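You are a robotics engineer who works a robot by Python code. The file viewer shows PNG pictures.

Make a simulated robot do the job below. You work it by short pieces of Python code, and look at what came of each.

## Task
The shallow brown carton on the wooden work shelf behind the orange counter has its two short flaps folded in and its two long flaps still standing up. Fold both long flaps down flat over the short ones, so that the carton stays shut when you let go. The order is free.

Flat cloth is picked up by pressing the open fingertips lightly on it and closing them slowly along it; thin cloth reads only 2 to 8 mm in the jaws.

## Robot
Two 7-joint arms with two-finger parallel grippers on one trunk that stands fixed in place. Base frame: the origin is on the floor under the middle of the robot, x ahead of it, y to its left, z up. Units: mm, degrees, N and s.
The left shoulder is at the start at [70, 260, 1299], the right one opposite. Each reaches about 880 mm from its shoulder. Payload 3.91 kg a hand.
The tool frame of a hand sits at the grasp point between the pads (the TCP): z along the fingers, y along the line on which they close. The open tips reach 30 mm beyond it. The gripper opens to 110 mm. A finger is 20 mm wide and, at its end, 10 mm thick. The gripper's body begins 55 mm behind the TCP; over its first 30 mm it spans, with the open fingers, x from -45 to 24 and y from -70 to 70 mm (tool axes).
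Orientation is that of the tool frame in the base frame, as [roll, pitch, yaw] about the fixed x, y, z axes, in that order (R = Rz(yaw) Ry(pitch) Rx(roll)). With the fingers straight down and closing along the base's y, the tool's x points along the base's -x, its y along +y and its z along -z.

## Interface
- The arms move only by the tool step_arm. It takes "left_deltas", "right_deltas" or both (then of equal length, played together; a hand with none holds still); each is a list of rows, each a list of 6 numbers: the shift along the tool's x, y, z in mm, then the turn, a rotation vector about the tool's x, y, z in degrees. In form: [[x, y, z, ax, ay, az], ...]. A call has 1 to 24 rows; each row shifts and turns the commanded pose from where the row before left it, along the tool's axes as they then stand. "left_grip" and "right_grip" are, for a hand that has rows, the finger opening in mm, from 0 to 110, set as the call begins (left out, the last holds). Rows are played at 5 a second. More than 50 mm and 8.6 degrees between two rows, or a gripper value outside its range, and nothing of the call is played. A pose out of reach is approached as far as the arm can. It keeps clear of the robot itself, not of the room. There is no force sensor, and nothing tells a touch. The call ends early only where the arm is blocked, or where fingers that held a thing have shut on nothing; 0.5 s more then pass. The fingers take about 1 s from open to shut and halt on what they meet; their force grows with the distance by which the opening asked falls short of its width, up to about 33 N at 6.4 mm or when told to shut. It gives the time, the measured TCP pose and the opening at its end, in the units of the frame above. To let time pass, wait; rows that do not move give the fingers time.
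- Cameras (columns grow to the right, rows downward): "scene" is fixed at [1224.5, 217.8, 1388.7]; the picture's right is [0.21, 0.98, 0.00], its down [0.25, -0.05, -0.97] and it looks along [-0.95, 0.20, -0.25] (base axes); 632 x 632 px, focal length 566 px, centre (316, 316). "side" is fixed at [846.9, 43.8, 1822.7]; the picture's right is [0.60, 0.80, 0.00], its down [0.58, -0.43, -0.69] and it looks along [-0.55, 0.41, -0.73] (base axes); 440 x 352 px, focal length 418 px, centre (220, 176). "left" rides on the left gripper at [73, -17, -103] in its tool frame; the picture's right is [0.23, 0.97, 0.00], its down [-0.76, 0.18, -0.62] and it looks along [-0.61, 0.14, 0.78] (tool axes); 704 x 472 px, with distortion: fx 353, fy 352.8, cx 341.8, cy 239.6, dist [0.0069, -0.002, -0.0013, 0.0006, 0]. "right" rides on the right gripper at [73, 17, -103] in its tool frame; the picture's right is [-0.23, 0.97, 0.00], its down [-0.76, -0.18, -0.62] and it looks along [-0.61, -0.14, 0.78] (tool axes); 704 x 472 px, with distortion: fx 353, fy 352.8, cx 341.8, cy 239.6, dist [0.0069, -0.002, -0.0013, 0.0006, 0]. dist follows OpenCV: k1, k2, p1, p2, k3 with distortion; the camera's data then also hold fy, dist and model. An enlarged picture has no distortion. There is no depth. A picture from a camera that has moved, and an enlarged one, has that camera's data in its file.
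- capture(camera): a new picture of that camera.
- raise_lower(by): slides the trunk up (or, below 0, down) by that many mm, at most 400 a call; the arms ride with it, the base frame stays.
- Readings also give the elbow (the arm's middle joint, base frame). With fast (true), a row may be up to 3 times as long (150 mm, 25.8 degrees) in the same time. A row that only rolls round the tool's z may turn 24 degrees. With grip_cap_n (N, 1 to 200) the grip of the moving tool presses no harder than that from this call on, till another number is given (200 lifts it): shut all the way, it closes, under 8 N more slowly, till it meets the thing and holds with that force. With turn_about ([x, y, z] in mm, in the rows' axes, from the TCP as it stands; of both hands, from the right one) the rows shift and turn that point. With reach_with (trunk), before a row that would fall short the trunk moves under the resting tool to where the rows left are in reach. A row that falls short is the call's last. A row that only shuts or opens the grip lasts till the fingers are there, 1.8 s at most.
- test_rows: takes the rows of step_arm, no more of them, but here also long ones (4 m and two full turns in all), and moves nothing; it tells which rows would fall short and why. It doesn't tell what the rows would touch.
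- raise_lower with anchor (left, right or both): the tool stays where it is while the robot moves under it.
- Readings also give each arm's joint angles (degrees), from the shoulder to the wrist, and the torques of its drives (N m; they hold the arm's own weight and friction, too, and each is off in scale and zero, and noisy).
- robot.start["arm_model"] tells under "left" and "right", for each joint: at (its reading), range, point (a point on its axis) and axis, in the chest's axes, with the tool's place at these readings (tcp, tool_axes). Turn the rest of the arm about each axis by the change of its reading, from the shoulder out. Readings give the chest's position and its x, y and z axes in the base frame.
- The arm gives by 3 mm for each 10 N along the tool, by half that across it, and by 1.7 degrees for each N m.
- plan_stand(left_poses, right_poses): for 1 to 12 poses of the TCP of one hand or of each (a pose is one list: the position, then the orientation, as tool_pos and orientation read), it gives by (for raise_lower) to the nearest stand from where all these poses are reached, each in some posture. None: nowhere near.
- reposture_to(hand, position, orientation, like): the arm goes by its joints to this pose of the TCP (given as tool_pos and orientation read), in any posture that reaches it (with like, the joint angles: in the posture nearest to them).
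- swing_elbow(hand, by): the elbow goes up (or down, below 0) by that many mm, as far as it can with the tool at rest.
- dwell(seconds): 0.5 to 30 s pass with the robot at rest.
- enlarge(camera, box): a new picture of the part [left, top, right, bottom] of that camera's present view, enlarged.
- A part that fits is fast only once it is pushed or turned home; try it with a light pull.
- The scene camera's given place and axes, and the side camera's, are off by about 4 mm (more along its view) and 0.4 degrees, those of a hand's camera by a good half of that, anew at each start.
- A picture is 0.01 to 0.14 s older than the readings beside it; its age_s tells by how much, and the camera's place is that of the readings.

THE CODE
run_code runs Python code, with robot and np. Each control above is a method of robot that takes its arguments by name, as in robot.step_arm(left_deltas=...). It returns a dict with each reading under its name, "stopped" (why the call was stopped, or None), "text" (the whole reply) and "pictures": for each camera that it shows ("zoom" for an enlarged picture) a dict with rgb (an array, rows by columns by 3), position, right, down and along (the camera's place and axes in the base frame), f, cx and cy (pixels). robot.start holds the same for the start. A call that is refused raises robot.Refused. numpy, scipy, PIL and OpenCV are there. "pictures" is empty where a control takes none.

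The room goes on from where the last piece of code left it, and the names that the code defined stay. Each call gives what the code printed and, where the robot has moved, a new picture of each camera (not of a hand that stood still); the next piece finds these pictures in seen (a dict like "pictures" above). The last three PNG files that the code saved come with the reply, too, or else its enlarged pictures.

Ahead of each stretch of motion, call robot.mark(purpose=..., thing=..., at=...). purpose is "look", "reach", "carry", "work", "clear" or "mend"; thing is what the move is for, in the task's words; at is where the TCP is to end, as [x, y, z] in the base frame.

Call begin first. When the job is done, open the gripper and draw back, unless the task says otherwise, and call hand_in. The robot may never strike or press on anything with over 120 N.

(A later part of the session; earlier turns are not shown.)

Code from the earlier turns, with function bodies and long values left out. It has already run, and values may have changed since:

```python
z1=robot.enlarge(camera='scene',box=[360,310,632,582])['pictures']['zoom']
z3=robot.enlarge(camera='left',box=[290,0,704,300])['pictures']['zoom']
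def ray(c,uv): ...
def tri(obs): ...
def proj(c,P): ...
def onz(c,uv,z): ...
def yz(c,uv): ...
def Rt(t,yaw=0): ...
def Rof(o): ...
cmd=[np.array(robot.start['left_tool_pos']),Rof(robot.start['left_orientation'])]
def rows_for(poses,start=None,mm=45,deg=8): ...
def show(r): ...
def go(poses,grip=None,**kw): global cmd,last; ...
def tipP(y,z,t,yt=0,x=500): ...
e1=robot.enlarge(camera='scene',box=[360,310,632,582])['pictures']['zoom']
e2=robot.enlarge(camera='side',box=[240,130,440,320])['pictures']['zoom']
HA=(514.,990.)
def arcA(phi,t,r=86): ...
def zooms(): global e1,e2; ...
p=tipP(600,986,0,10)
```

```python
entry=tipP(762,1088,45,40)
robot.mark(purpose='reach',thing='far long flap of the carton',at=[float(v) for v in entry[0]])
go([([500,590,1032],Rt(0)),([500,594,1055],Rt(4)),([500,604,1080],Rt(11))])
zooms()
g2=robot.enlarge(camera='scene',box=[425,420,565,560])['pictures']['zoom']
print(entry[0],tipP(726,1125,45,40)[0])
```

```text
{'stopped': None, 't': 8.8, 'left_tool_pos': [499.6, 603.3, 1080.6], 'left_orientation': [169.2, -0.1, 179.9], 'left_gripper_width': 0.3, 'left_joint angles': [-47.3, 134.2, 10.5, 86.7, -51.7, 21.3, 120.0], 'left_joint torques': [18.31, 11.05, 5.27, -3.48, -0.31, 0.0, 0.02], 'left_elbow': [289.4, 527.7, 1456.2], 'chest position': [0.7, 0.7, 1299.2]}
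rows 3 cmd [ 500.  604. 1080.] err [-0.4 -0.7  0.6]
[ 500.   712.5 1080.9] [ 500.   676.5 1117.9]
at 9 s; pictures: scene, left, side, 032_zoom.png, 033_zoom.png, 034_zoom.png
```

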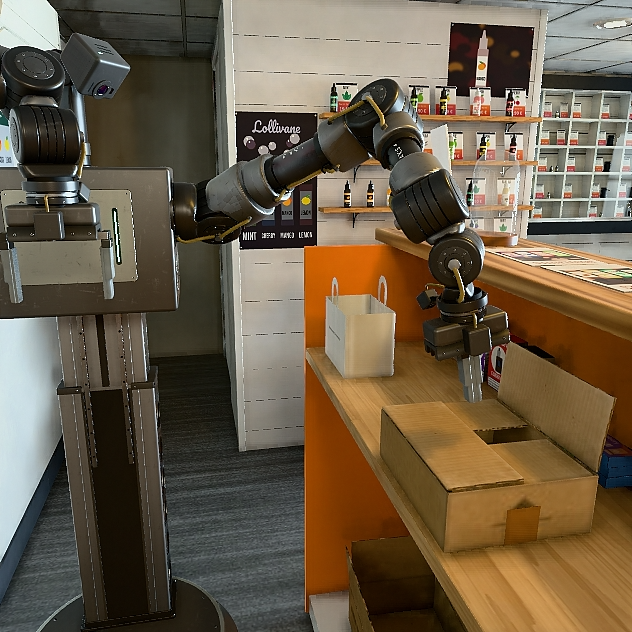

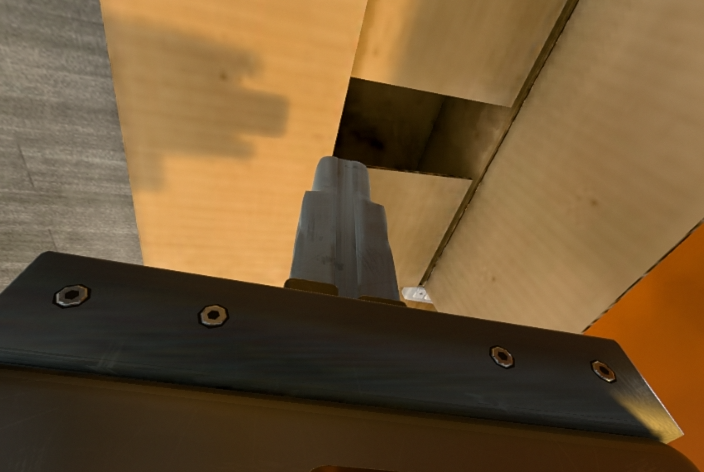

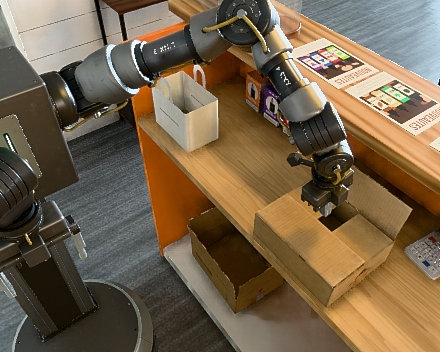

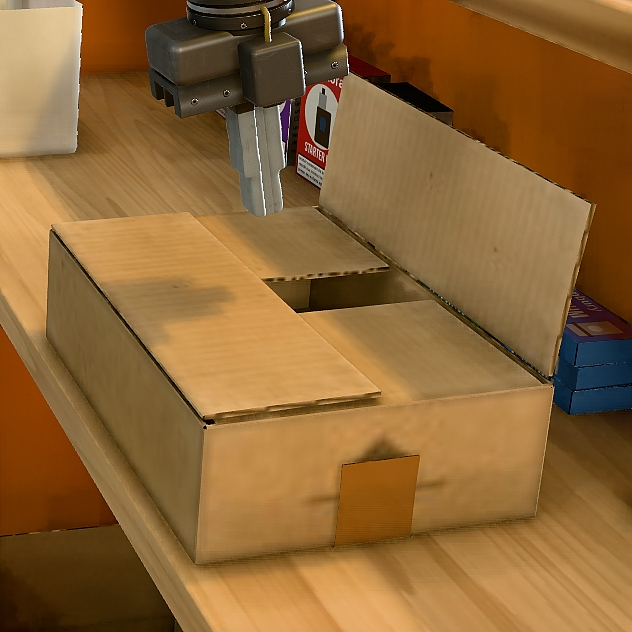

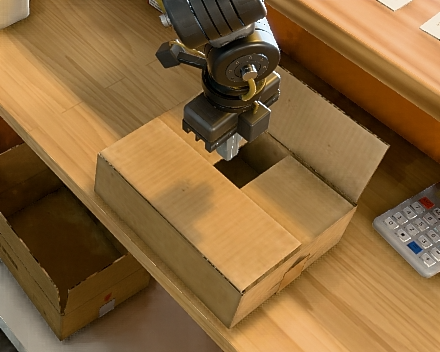

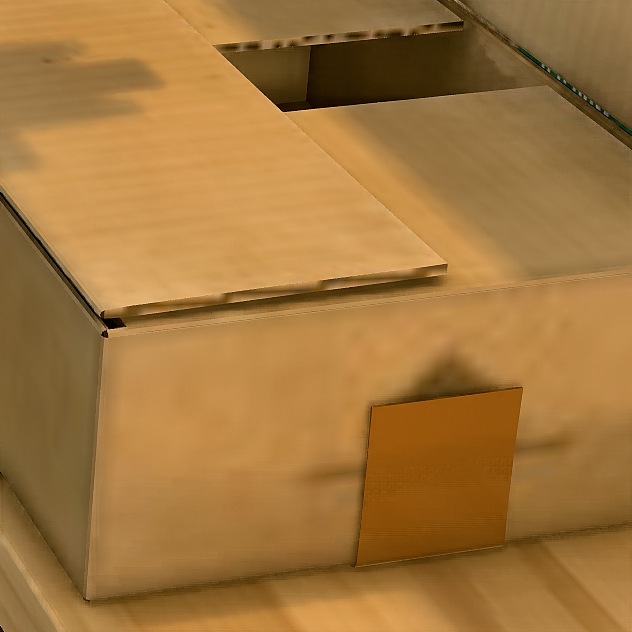

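```python
L2=seen['left']
def isect(l):
    A=np.zeros((2,2));b=np.zeros(2)
    for p,d in l:
        M=np.eye(2)-np.outer(d,d);A+=M;b+=M@p
    return np.linalg.solve(A,b)
print('B top',isect([yz(L2,(700,222)),yz(L2,(585,330)),yz(z3,(638,158)),yz(z3,(456,393))]))
print('B hinge',isect([yz(L2,(575,5)),yz(L2,(425,283)),yz(z1,(320,205)),yz(z1,(551,379)),yz(z3,(507,99))]))
def outline(p,S,w):
    h=w/2
    poly=[(h,30),(h+10,30),(h+10,2),(h+15,0),(h+15,-55),(max(h+15,61),-55),(61,-105),(38,-105),(38,-145),(48,-160),(48,-235)]
    out=[]
    for sg in (1,-1):
        pl=[(h,-55)]+poly
        for a,b in zip(pl[:-1],pl[1:]):
            for s in np.linspace(0,1,30):
                y,z=np.array(a)*(1-s)+np.array(b)*s
                out.append((np.array(p)+S@[0,sg*y,z])[1:])
    return np.array(out)
def clear(poses,w):
    for p,S in poses:
        o=outline(p,S,w)
        dc=np.hypot(np.maximum(708-o[:,0],0),np.maximum(np.maximum(1190-o[:,1],o[:,1]-1228),0)).min()
        fl=np.linspace([727,991],[741,1098],50)
        df=np.linalg.norm(o[:,None]-fl[None],axis=2).min()
        print(np.array(p),'counter',round(dc,1),'flapB',round(df,1),'lowest',o[:,1].min().round(1))
way=[([500,614,1098],Rt(18)),([500,626,1111],Rt(25)),([500,639,1119],Rt(32)),([500,652,1122],Rt(38)),([500,665,1121],Rt(43)),tipP(729,1122,47,43)]
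entry=tipP(763,1090,47,43)
clear(way+[tipP(746,1106,47,43),entry],86)
print(robot.test_rows(left_deltas=rows_for(way+[entry])[0])['text'])
```

```text
B top [ 740.1 1095.6]
B hinge [ 713.2 1004.1]
[ 500  614 1098] counter 56.8 flapB 65.2 lowest 1053.1
[ 500  626 1111] counter 49.7 flapB 54.9 lowest 1061.4
[ 500  639 1119] counter 38.1 flapB 47.5 lowest 1065.5
[ 500  652 1122] counter 28.0 flapB 43.8 lowest 1065.7
[ 500  665 1121] counter 20.5 flapB 38.8 lowest 1062.9
[ 500.   677.7 1111. ] counter 20.4 flapB 26.8 lowest 1051.8
[ 500.   694.7 1095. ] counter 17.5 flapB 9.4 lowest 1035.8
[ 500.   711.7 1079. ] counter 17.6 flapB 9.2 lowest 1019.8
every row is in reach
at 9 s; pictures: scene, side
```

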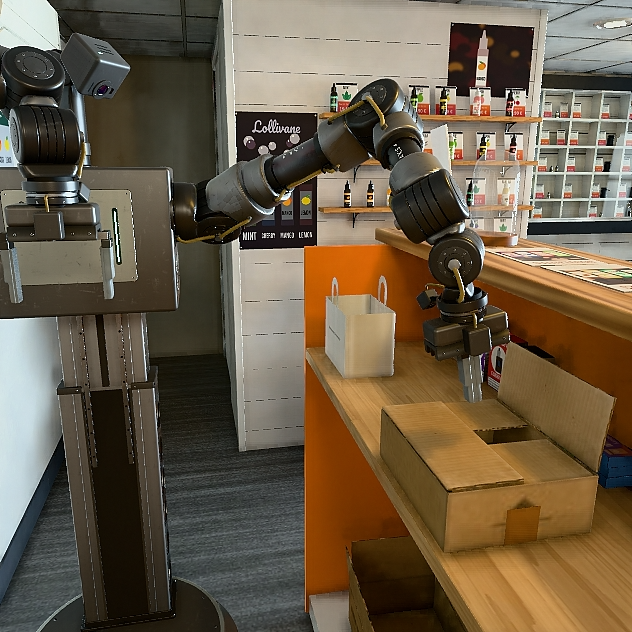

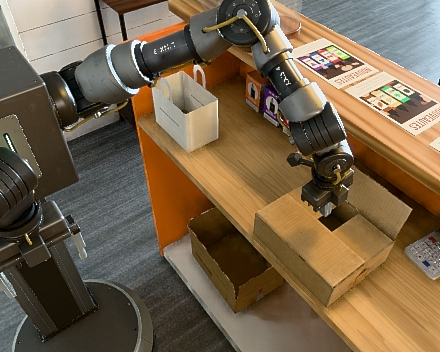

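```python
go(way,grip=86)
s1=robot.enlarge(camera='scene',box=[400,230,632,462])['pictures']['zoom']
s2=robot.enlarge(camera='side',box=[280,110,430,230])['pictures']['zoom']
```

```text
{'stopped': None, 't': 10.6, 'left_tool_pos': [501.1, 677.3, 1111.1], 'left_orientation': [133.2, 0.0, -180.0], 'left_gripper_width': 85.6, 'left_joint angles': [-54.1, 139.7, 12.4, 87.8, -67.9, -8.8, 126.7], 'left_joint torques': [20.77, 8.15, 3.59, -2.31, -1.02, -0.6, 0.02], 'left_elbow': [325.9, 501.9, 1446.6], 'chest position': [0.8, -0.1, 1299.8]}
rows 6 cmd [ 500.   677.7 1111. ] err [ 1.1 -0.4  0.1]
at 11 s; pictures: scene, left, side, 039_zoom.png, 040_zoom.png
```

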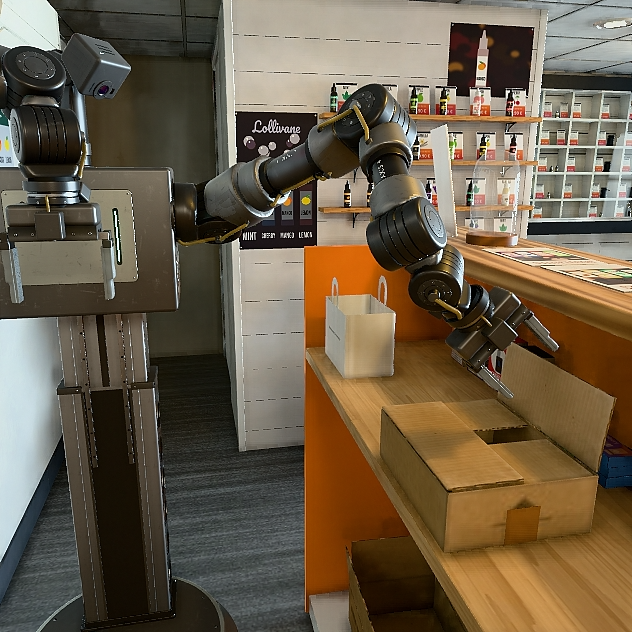

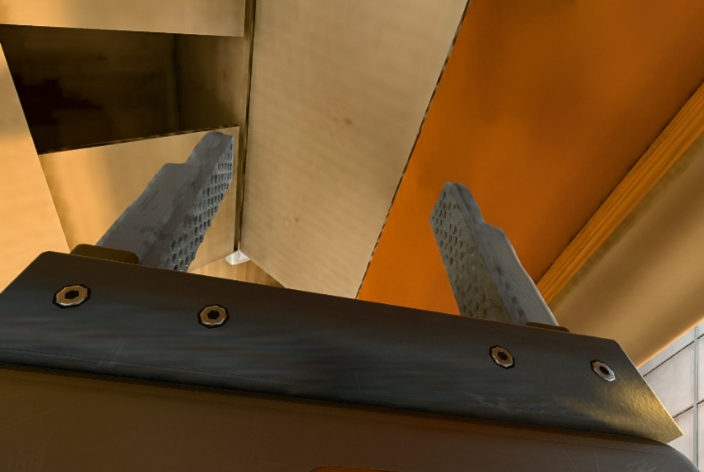

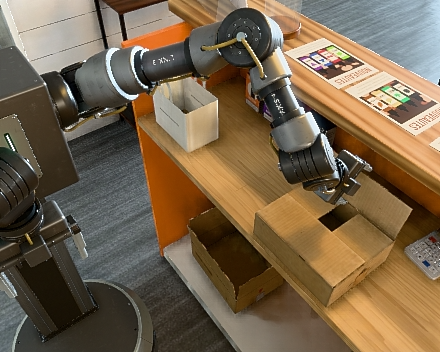

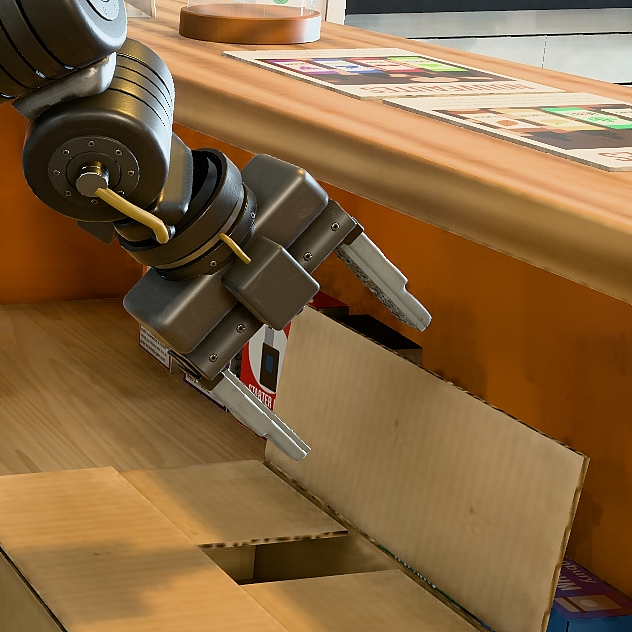

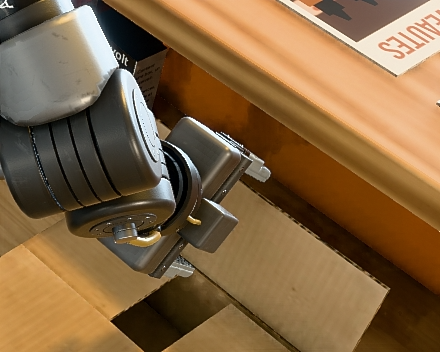

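```python
L3=seen['left']
print('B top',isect([yz(L2,(700,222)),yz(L2,(585,330)),yz(z3,(638,158)),yz(z3,(456,393)),yz(L3,(468,3)),yz(L3,(357,297))]))
HB=(725.,991.)
def arcB(phi,t,w,r=87):
    a=np.radians(phi);u=np.array([-np.sin(a),np.cos(a)]);n=np.array([np.cos(a),np.sin(a)])
    if phi<t:
        q=np.array(HB)+107*u+2*n+(107-r)*np.array([np.sin(np.radians(t)),-np.cos(np.radians(t))])
    else: q=np.array(HB)+r*u+2*n
    return tipP(q[0],q[1],t,w/2)
ins=[tipP(741,1111,47,43),tipP(752,1100,47,43),tipP(761,1089,47,43)]
draw=[arcB(p,t,86) for p,t in [(-7,47),(0,46),(9,43),(18,39),(27,34),(36,29),(45,24)]]
clear(ins+draw,86)
go(ins)
assert not last['stopped'] and np.linalg.norm(np.array(last['left_tool_pos'])-cmd[0])<4
s1=robot.enlarge(camera='scene',box=[400,230,632,462])['pictures']['zoom']
robot.mark(purpose='work',thing='far long flap of the carton',at=[500.,618.,1020.])
go(draw)
zooms()
```

```text
B top [ 740.3 1095.4]
[ 500.   689.7 1100. ] counter 18.6 flapB 13.0 lowest 1040.8
[ 500.   700.7 1089. ] counter 17.8 flapB 9.0 lowest 1029.8
[ 500.   709.7 1078. ] counter 19.7 flapB 7.1 lowest 1018.8
[ 500.   703.4 1072.3] counter 28.2 flapB 1.2 lowest 1013.1
[ 500.   689.9 1074. ] counter 35.0 flapB 0.4 lowest 1015.1
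[ 500.  672. 1075.] counter 43.8 flapB 8.6 lowest 1016.9
[ 500.   654.1 1074.1] counter 53.8 flapB 24.8 lowest 1017.4
[ 500.   637.  1071.5] counter 64.2 flapB 40.1 lowest 1017.0
[ 500.   623.3 1068. ] counter 72.2 flapB 52.3 lowest 1016.0
[ 500.   613.4 1063.8] counter 76.7 flapB 61.2 lowest 1014.9
{'stopped': None, 't': 11.5, 'left_tool_pos': [500.7, 709.4, 1076.6], 'left_orientation': [133.2, -0.1, -180.0], 'left_gripper_width': 85.6, 'left_joint angles': [-59.3, 137.4, 11.5, 81.7, -62.8, -9.9, 123.0], 'left_joint torques': [20.38, 7.65, 3.48, -2.66, -0.79, -0.69, 0.01], 'left_elbow': [328.2, 512.0, 1416.4], 'chest position': [0.9, 0.3, 1299.9]}
rows 3 cmd [ 500.   709.7 1078. ] err [ 0.7 -0.3 -1.4]
{'stopped': None, 't': 13.4, 'left_tool_pos': [500.9, 613.7, 1064.0], 'left_orientation': [156.1, 0.0, 179.7], 'left_gripper_width': 85.6, 'left_joint angles': [-53.4, 133.3, 19.5, 89.4, -62.0, 4.6, 122.9], 'left_joint torques': [19.06, 9.71, 5.92, -2.38, -0.37, -0.21, 0.05], 'left_elbow': [299.8, 529.7, 1433.0], 'chest position': [0.5, 0.4, 1299.8]}
rows 7 cmd [ 500.   613.4 1063.8] err [0.9 0.3 0.2]
at 13 s; pictures: scene, left, side, 043_zoom.png, 045_zoom.png, 046_zoom.png
```

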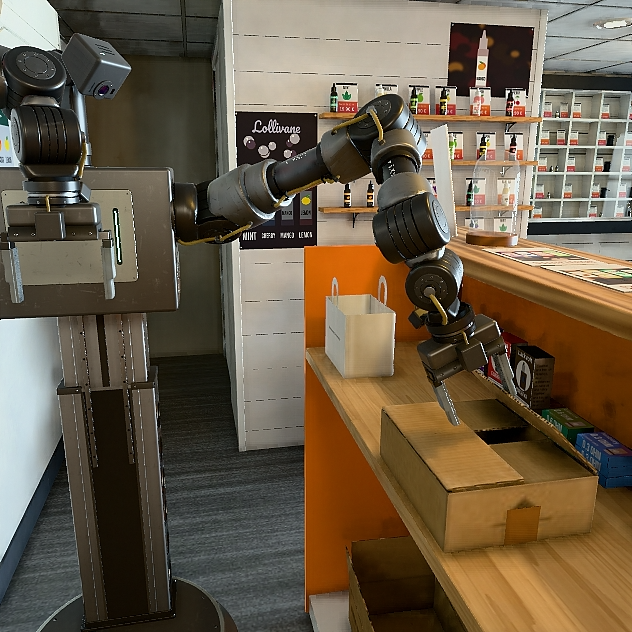

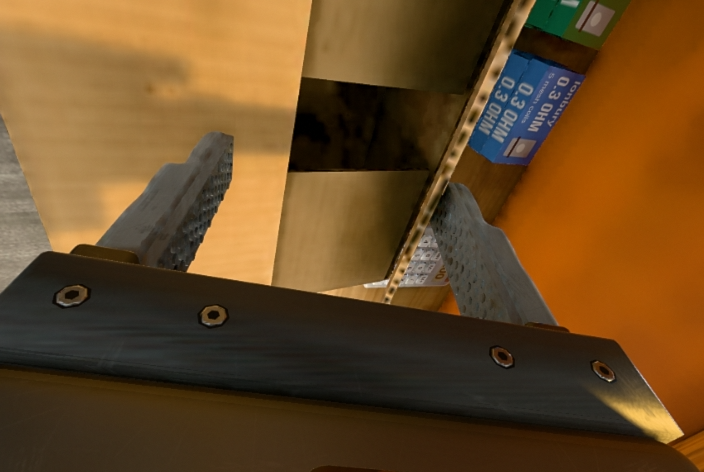

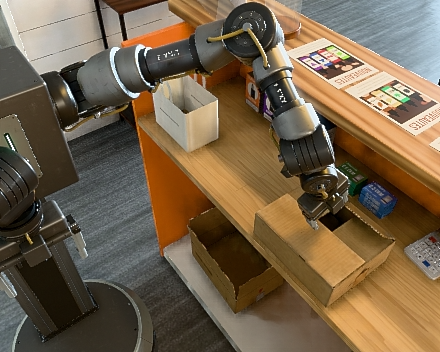

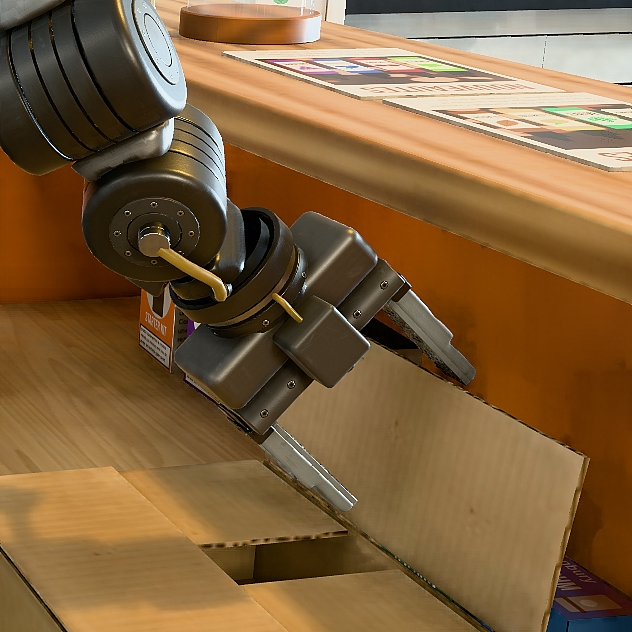

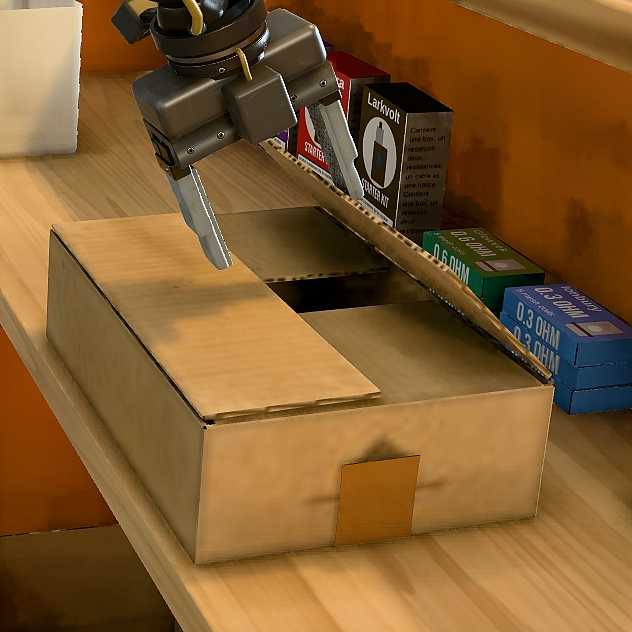

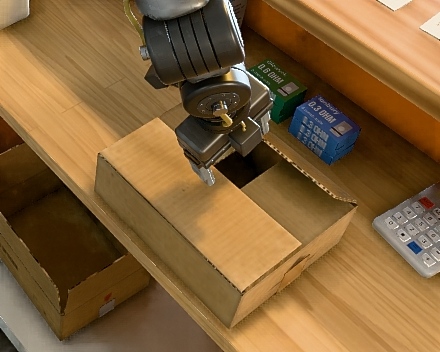

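```python
fin=[arcB(p,t,86) for p,t in [(54,19),(63,13),(72,7),(80,2),(86,-1),(90,-2)]]
pr=tipP(638,988,-2,43)
clear(fin+[pr],86)
robot.mark(purpose='work',thing='far long flap of the carton',at=[float(v) for v in pr[0]])
go(fin+[tipP(638,990,-2,43),pr,pr,pr])
zooms()
g2=robot.enlarge(camera='scene',box=[435,400,605,570])['pictures']['zoom']
```

```text
[ 500.   605.4 1058.1] counter 79.0 flapB 68.5 lowest 1012.5
[ 500.   599.7 1051.8] counter 75.7 flapB 73.9 lowest 1010.7
[ 500.   596.5 1044.3] counter 72.2 flapB 77.5 lowest 1008.1
[ 500.   595.6 1036.6] counter 70.0 flapB 78.9 lowest 1004.7
[ 500.   595.9 1029.8] counter 60.7 flapB 77.4 lowest 998.9
[ 500.   596.1 1024.5] counter 56.8 flapB 76.4 lowest 992.7
[ 500.   596.1 1019.5] counter 56.6 flapB 75.8 lowest 987.7
{'stopped': None, 't': 15.5, 'left_tool_pos': [500.6, 595.3, 1024.4], 'left_orientation': [-178.7, -0.1, -179.9], 'left_gripper_width': 85.6, 'left_joint angles': [-58.7, 126.0, 23.7, 78.3, -53.1, 26.3, 112.2], 'left_joint torques': [14.29, 7.91, 4.71, -0.28, 0.4, 0.28, 0.05], 'left_elbow': [282.0, 558.0, 1394.6], 'chest position': [-2.0, -0.7, 1299.3]}
rows 10 cmd [ 500.   596.1 1019.5] err [ 0.6 -0.8  4.9]
at 16 s; pictures: scene, left, side, 049_zoom.png, 050_zoom.png, 051_zoom.png
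```

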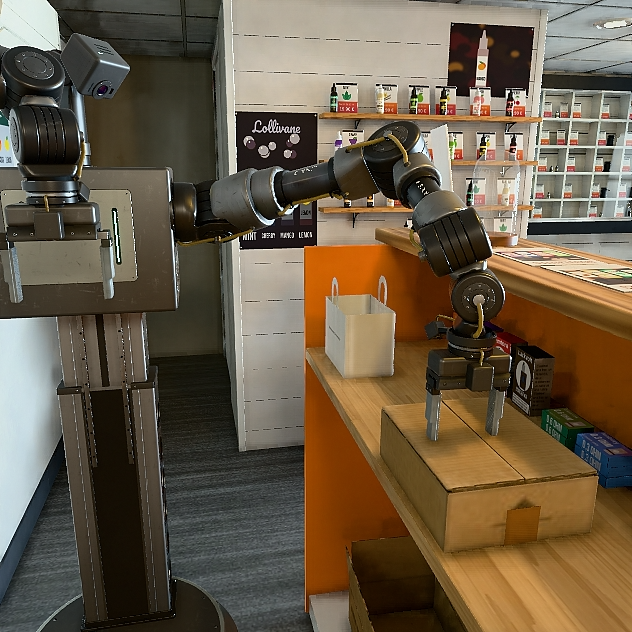

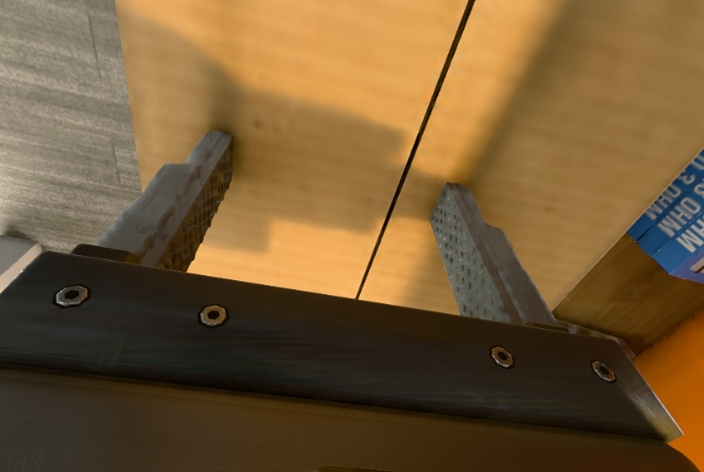

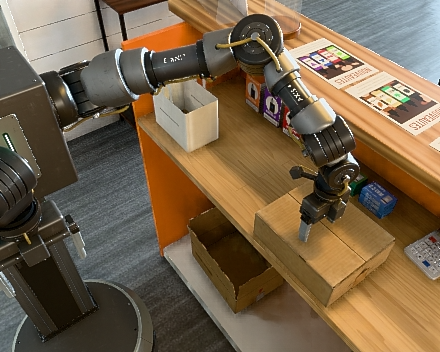

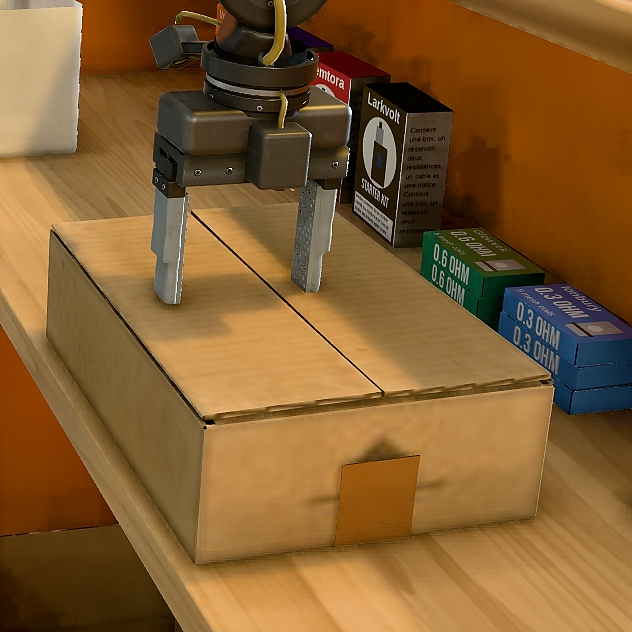

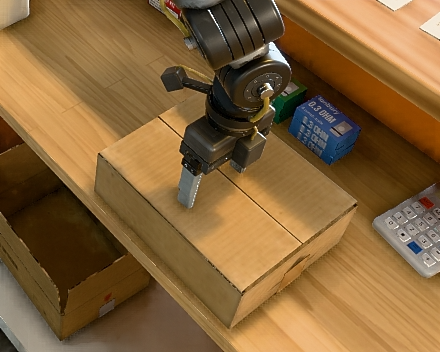

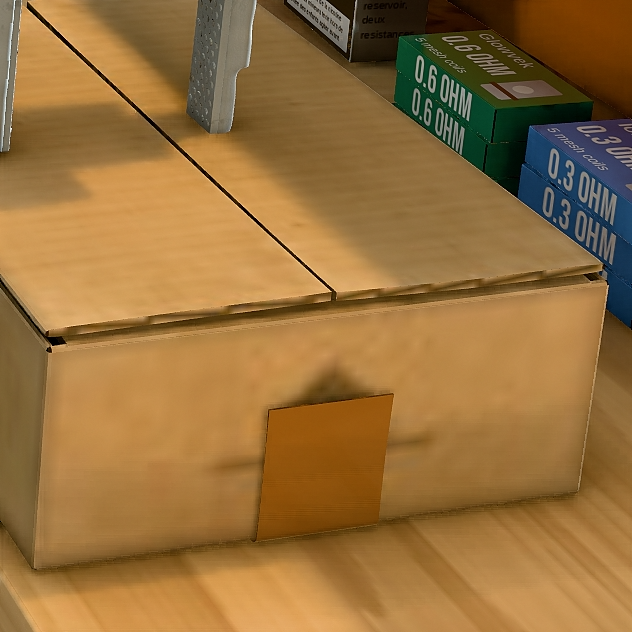

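```python
robot.mark(purpose='clear',thing='carton',at=[470.,520.,1190.])
go([([500,596,1034],Rt(-1)),([498,590,1060],Rt(0))])
go([([491,573,1095],Rt(0)),([483,553,1130],Rt(0)),([475,533,1165],Rt(0)),([470,520,1190],Rt(0))],grip=110)
zooms()
g2b=robot.enlarge(camera='scene',box=[435,400,605,570])['pictures']['zoom']
```

```text
{'stopped': None, 't': 17.2, 'left_tool_pos': [496.6, 588.9, 1058.8], 'left_orientation': [180.0, 0.1, 180.0], 'left_gripper_width': 85.6, 'left_joint angles': [-52.3, 126.2, 22.8, 82.0, -57.4, 25.6, 113.0], 'left_joint torques': [17.93, 11.05, 6.09, -2.45, -0.07, 0.09, -0.04], 'left_elbow': [274.1, 558.1, 1418.2], 'chest position': [0.3, 1.3, 1299.2]}
rows 2 cmd [ 498.  590. 1060.] err [-1.4 -1.1 -1.2]
{'stopped': None, 't': 18.7, 'left_tool_pos': [470.4, 520.3, 1188.9], 'left_orientation': [180.0, 0.1, -179.9], 'left_gripper_width': 109.6, 'left_joint angles': [-32.4, 129.3, 24.9, 96.8, -71.4, 30.3, 121.4], 'left_joint torques': [15.51, 12.63, 6.46, -2.08, -0.02, 0.1, -0.1], 'left_elbow': [226.5, 544.6, 1495.5], 'chest position': [0.3, 1.3, 1299.2]}
rows 4 cmd [ 470.  520. 1190.] err [ 0.4  0.3 -1.1]
at 19 s; pictures: scene, left, side, 055_zoom.png, 056_zoom.png, 057_zoom.png
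```

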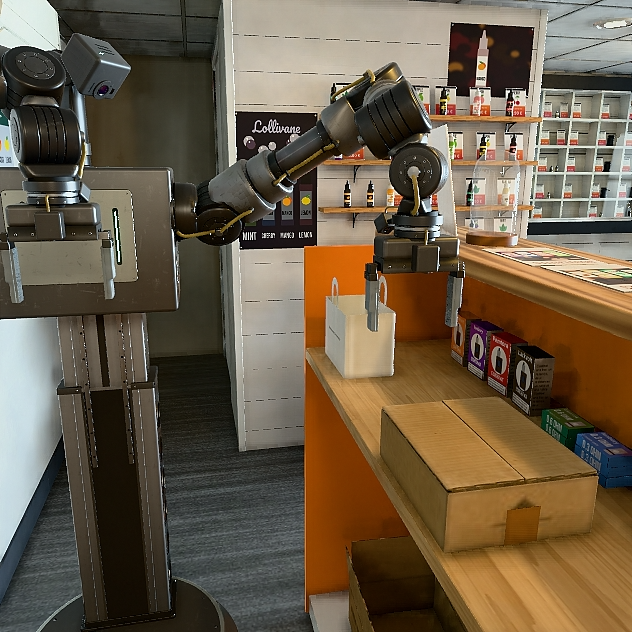

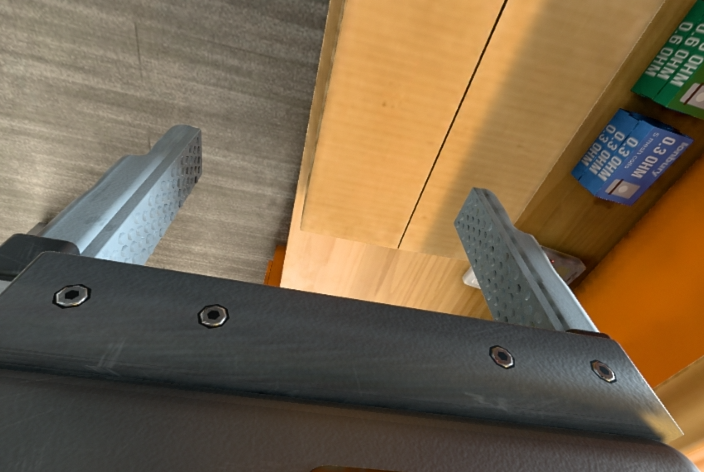

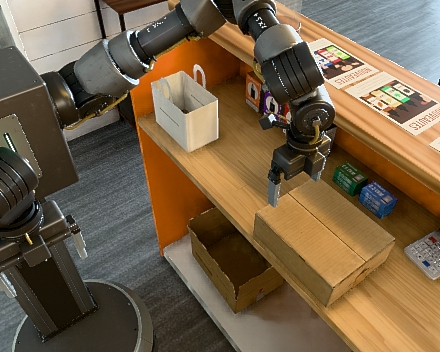

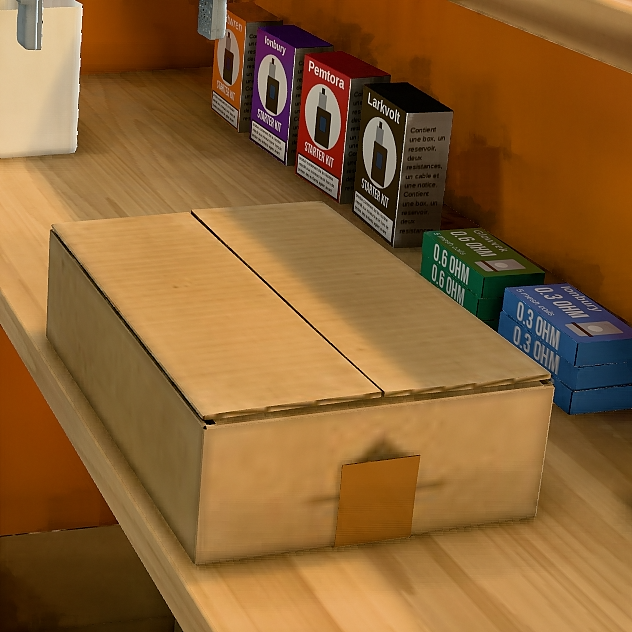

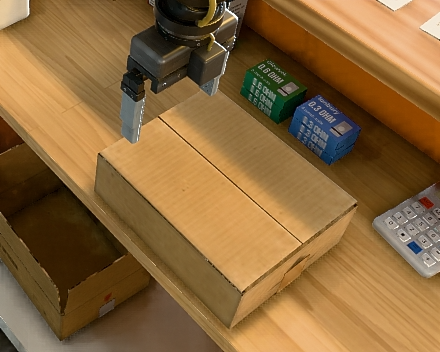

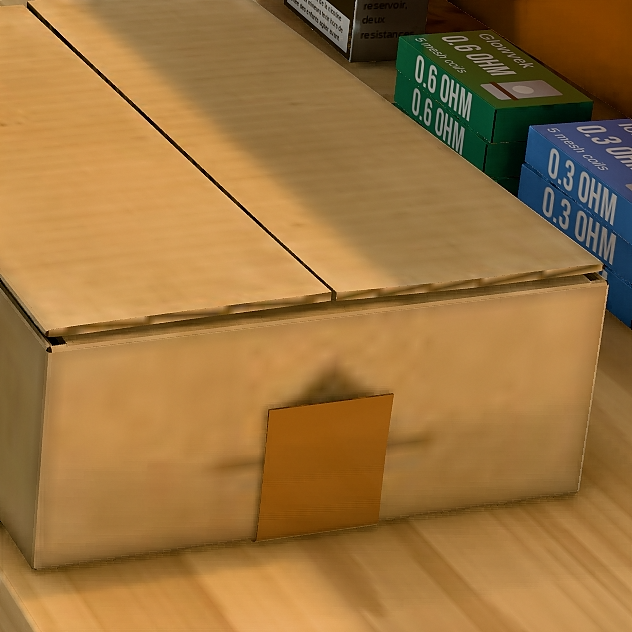

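Request:
hand_in()

```text
Handed in.
```

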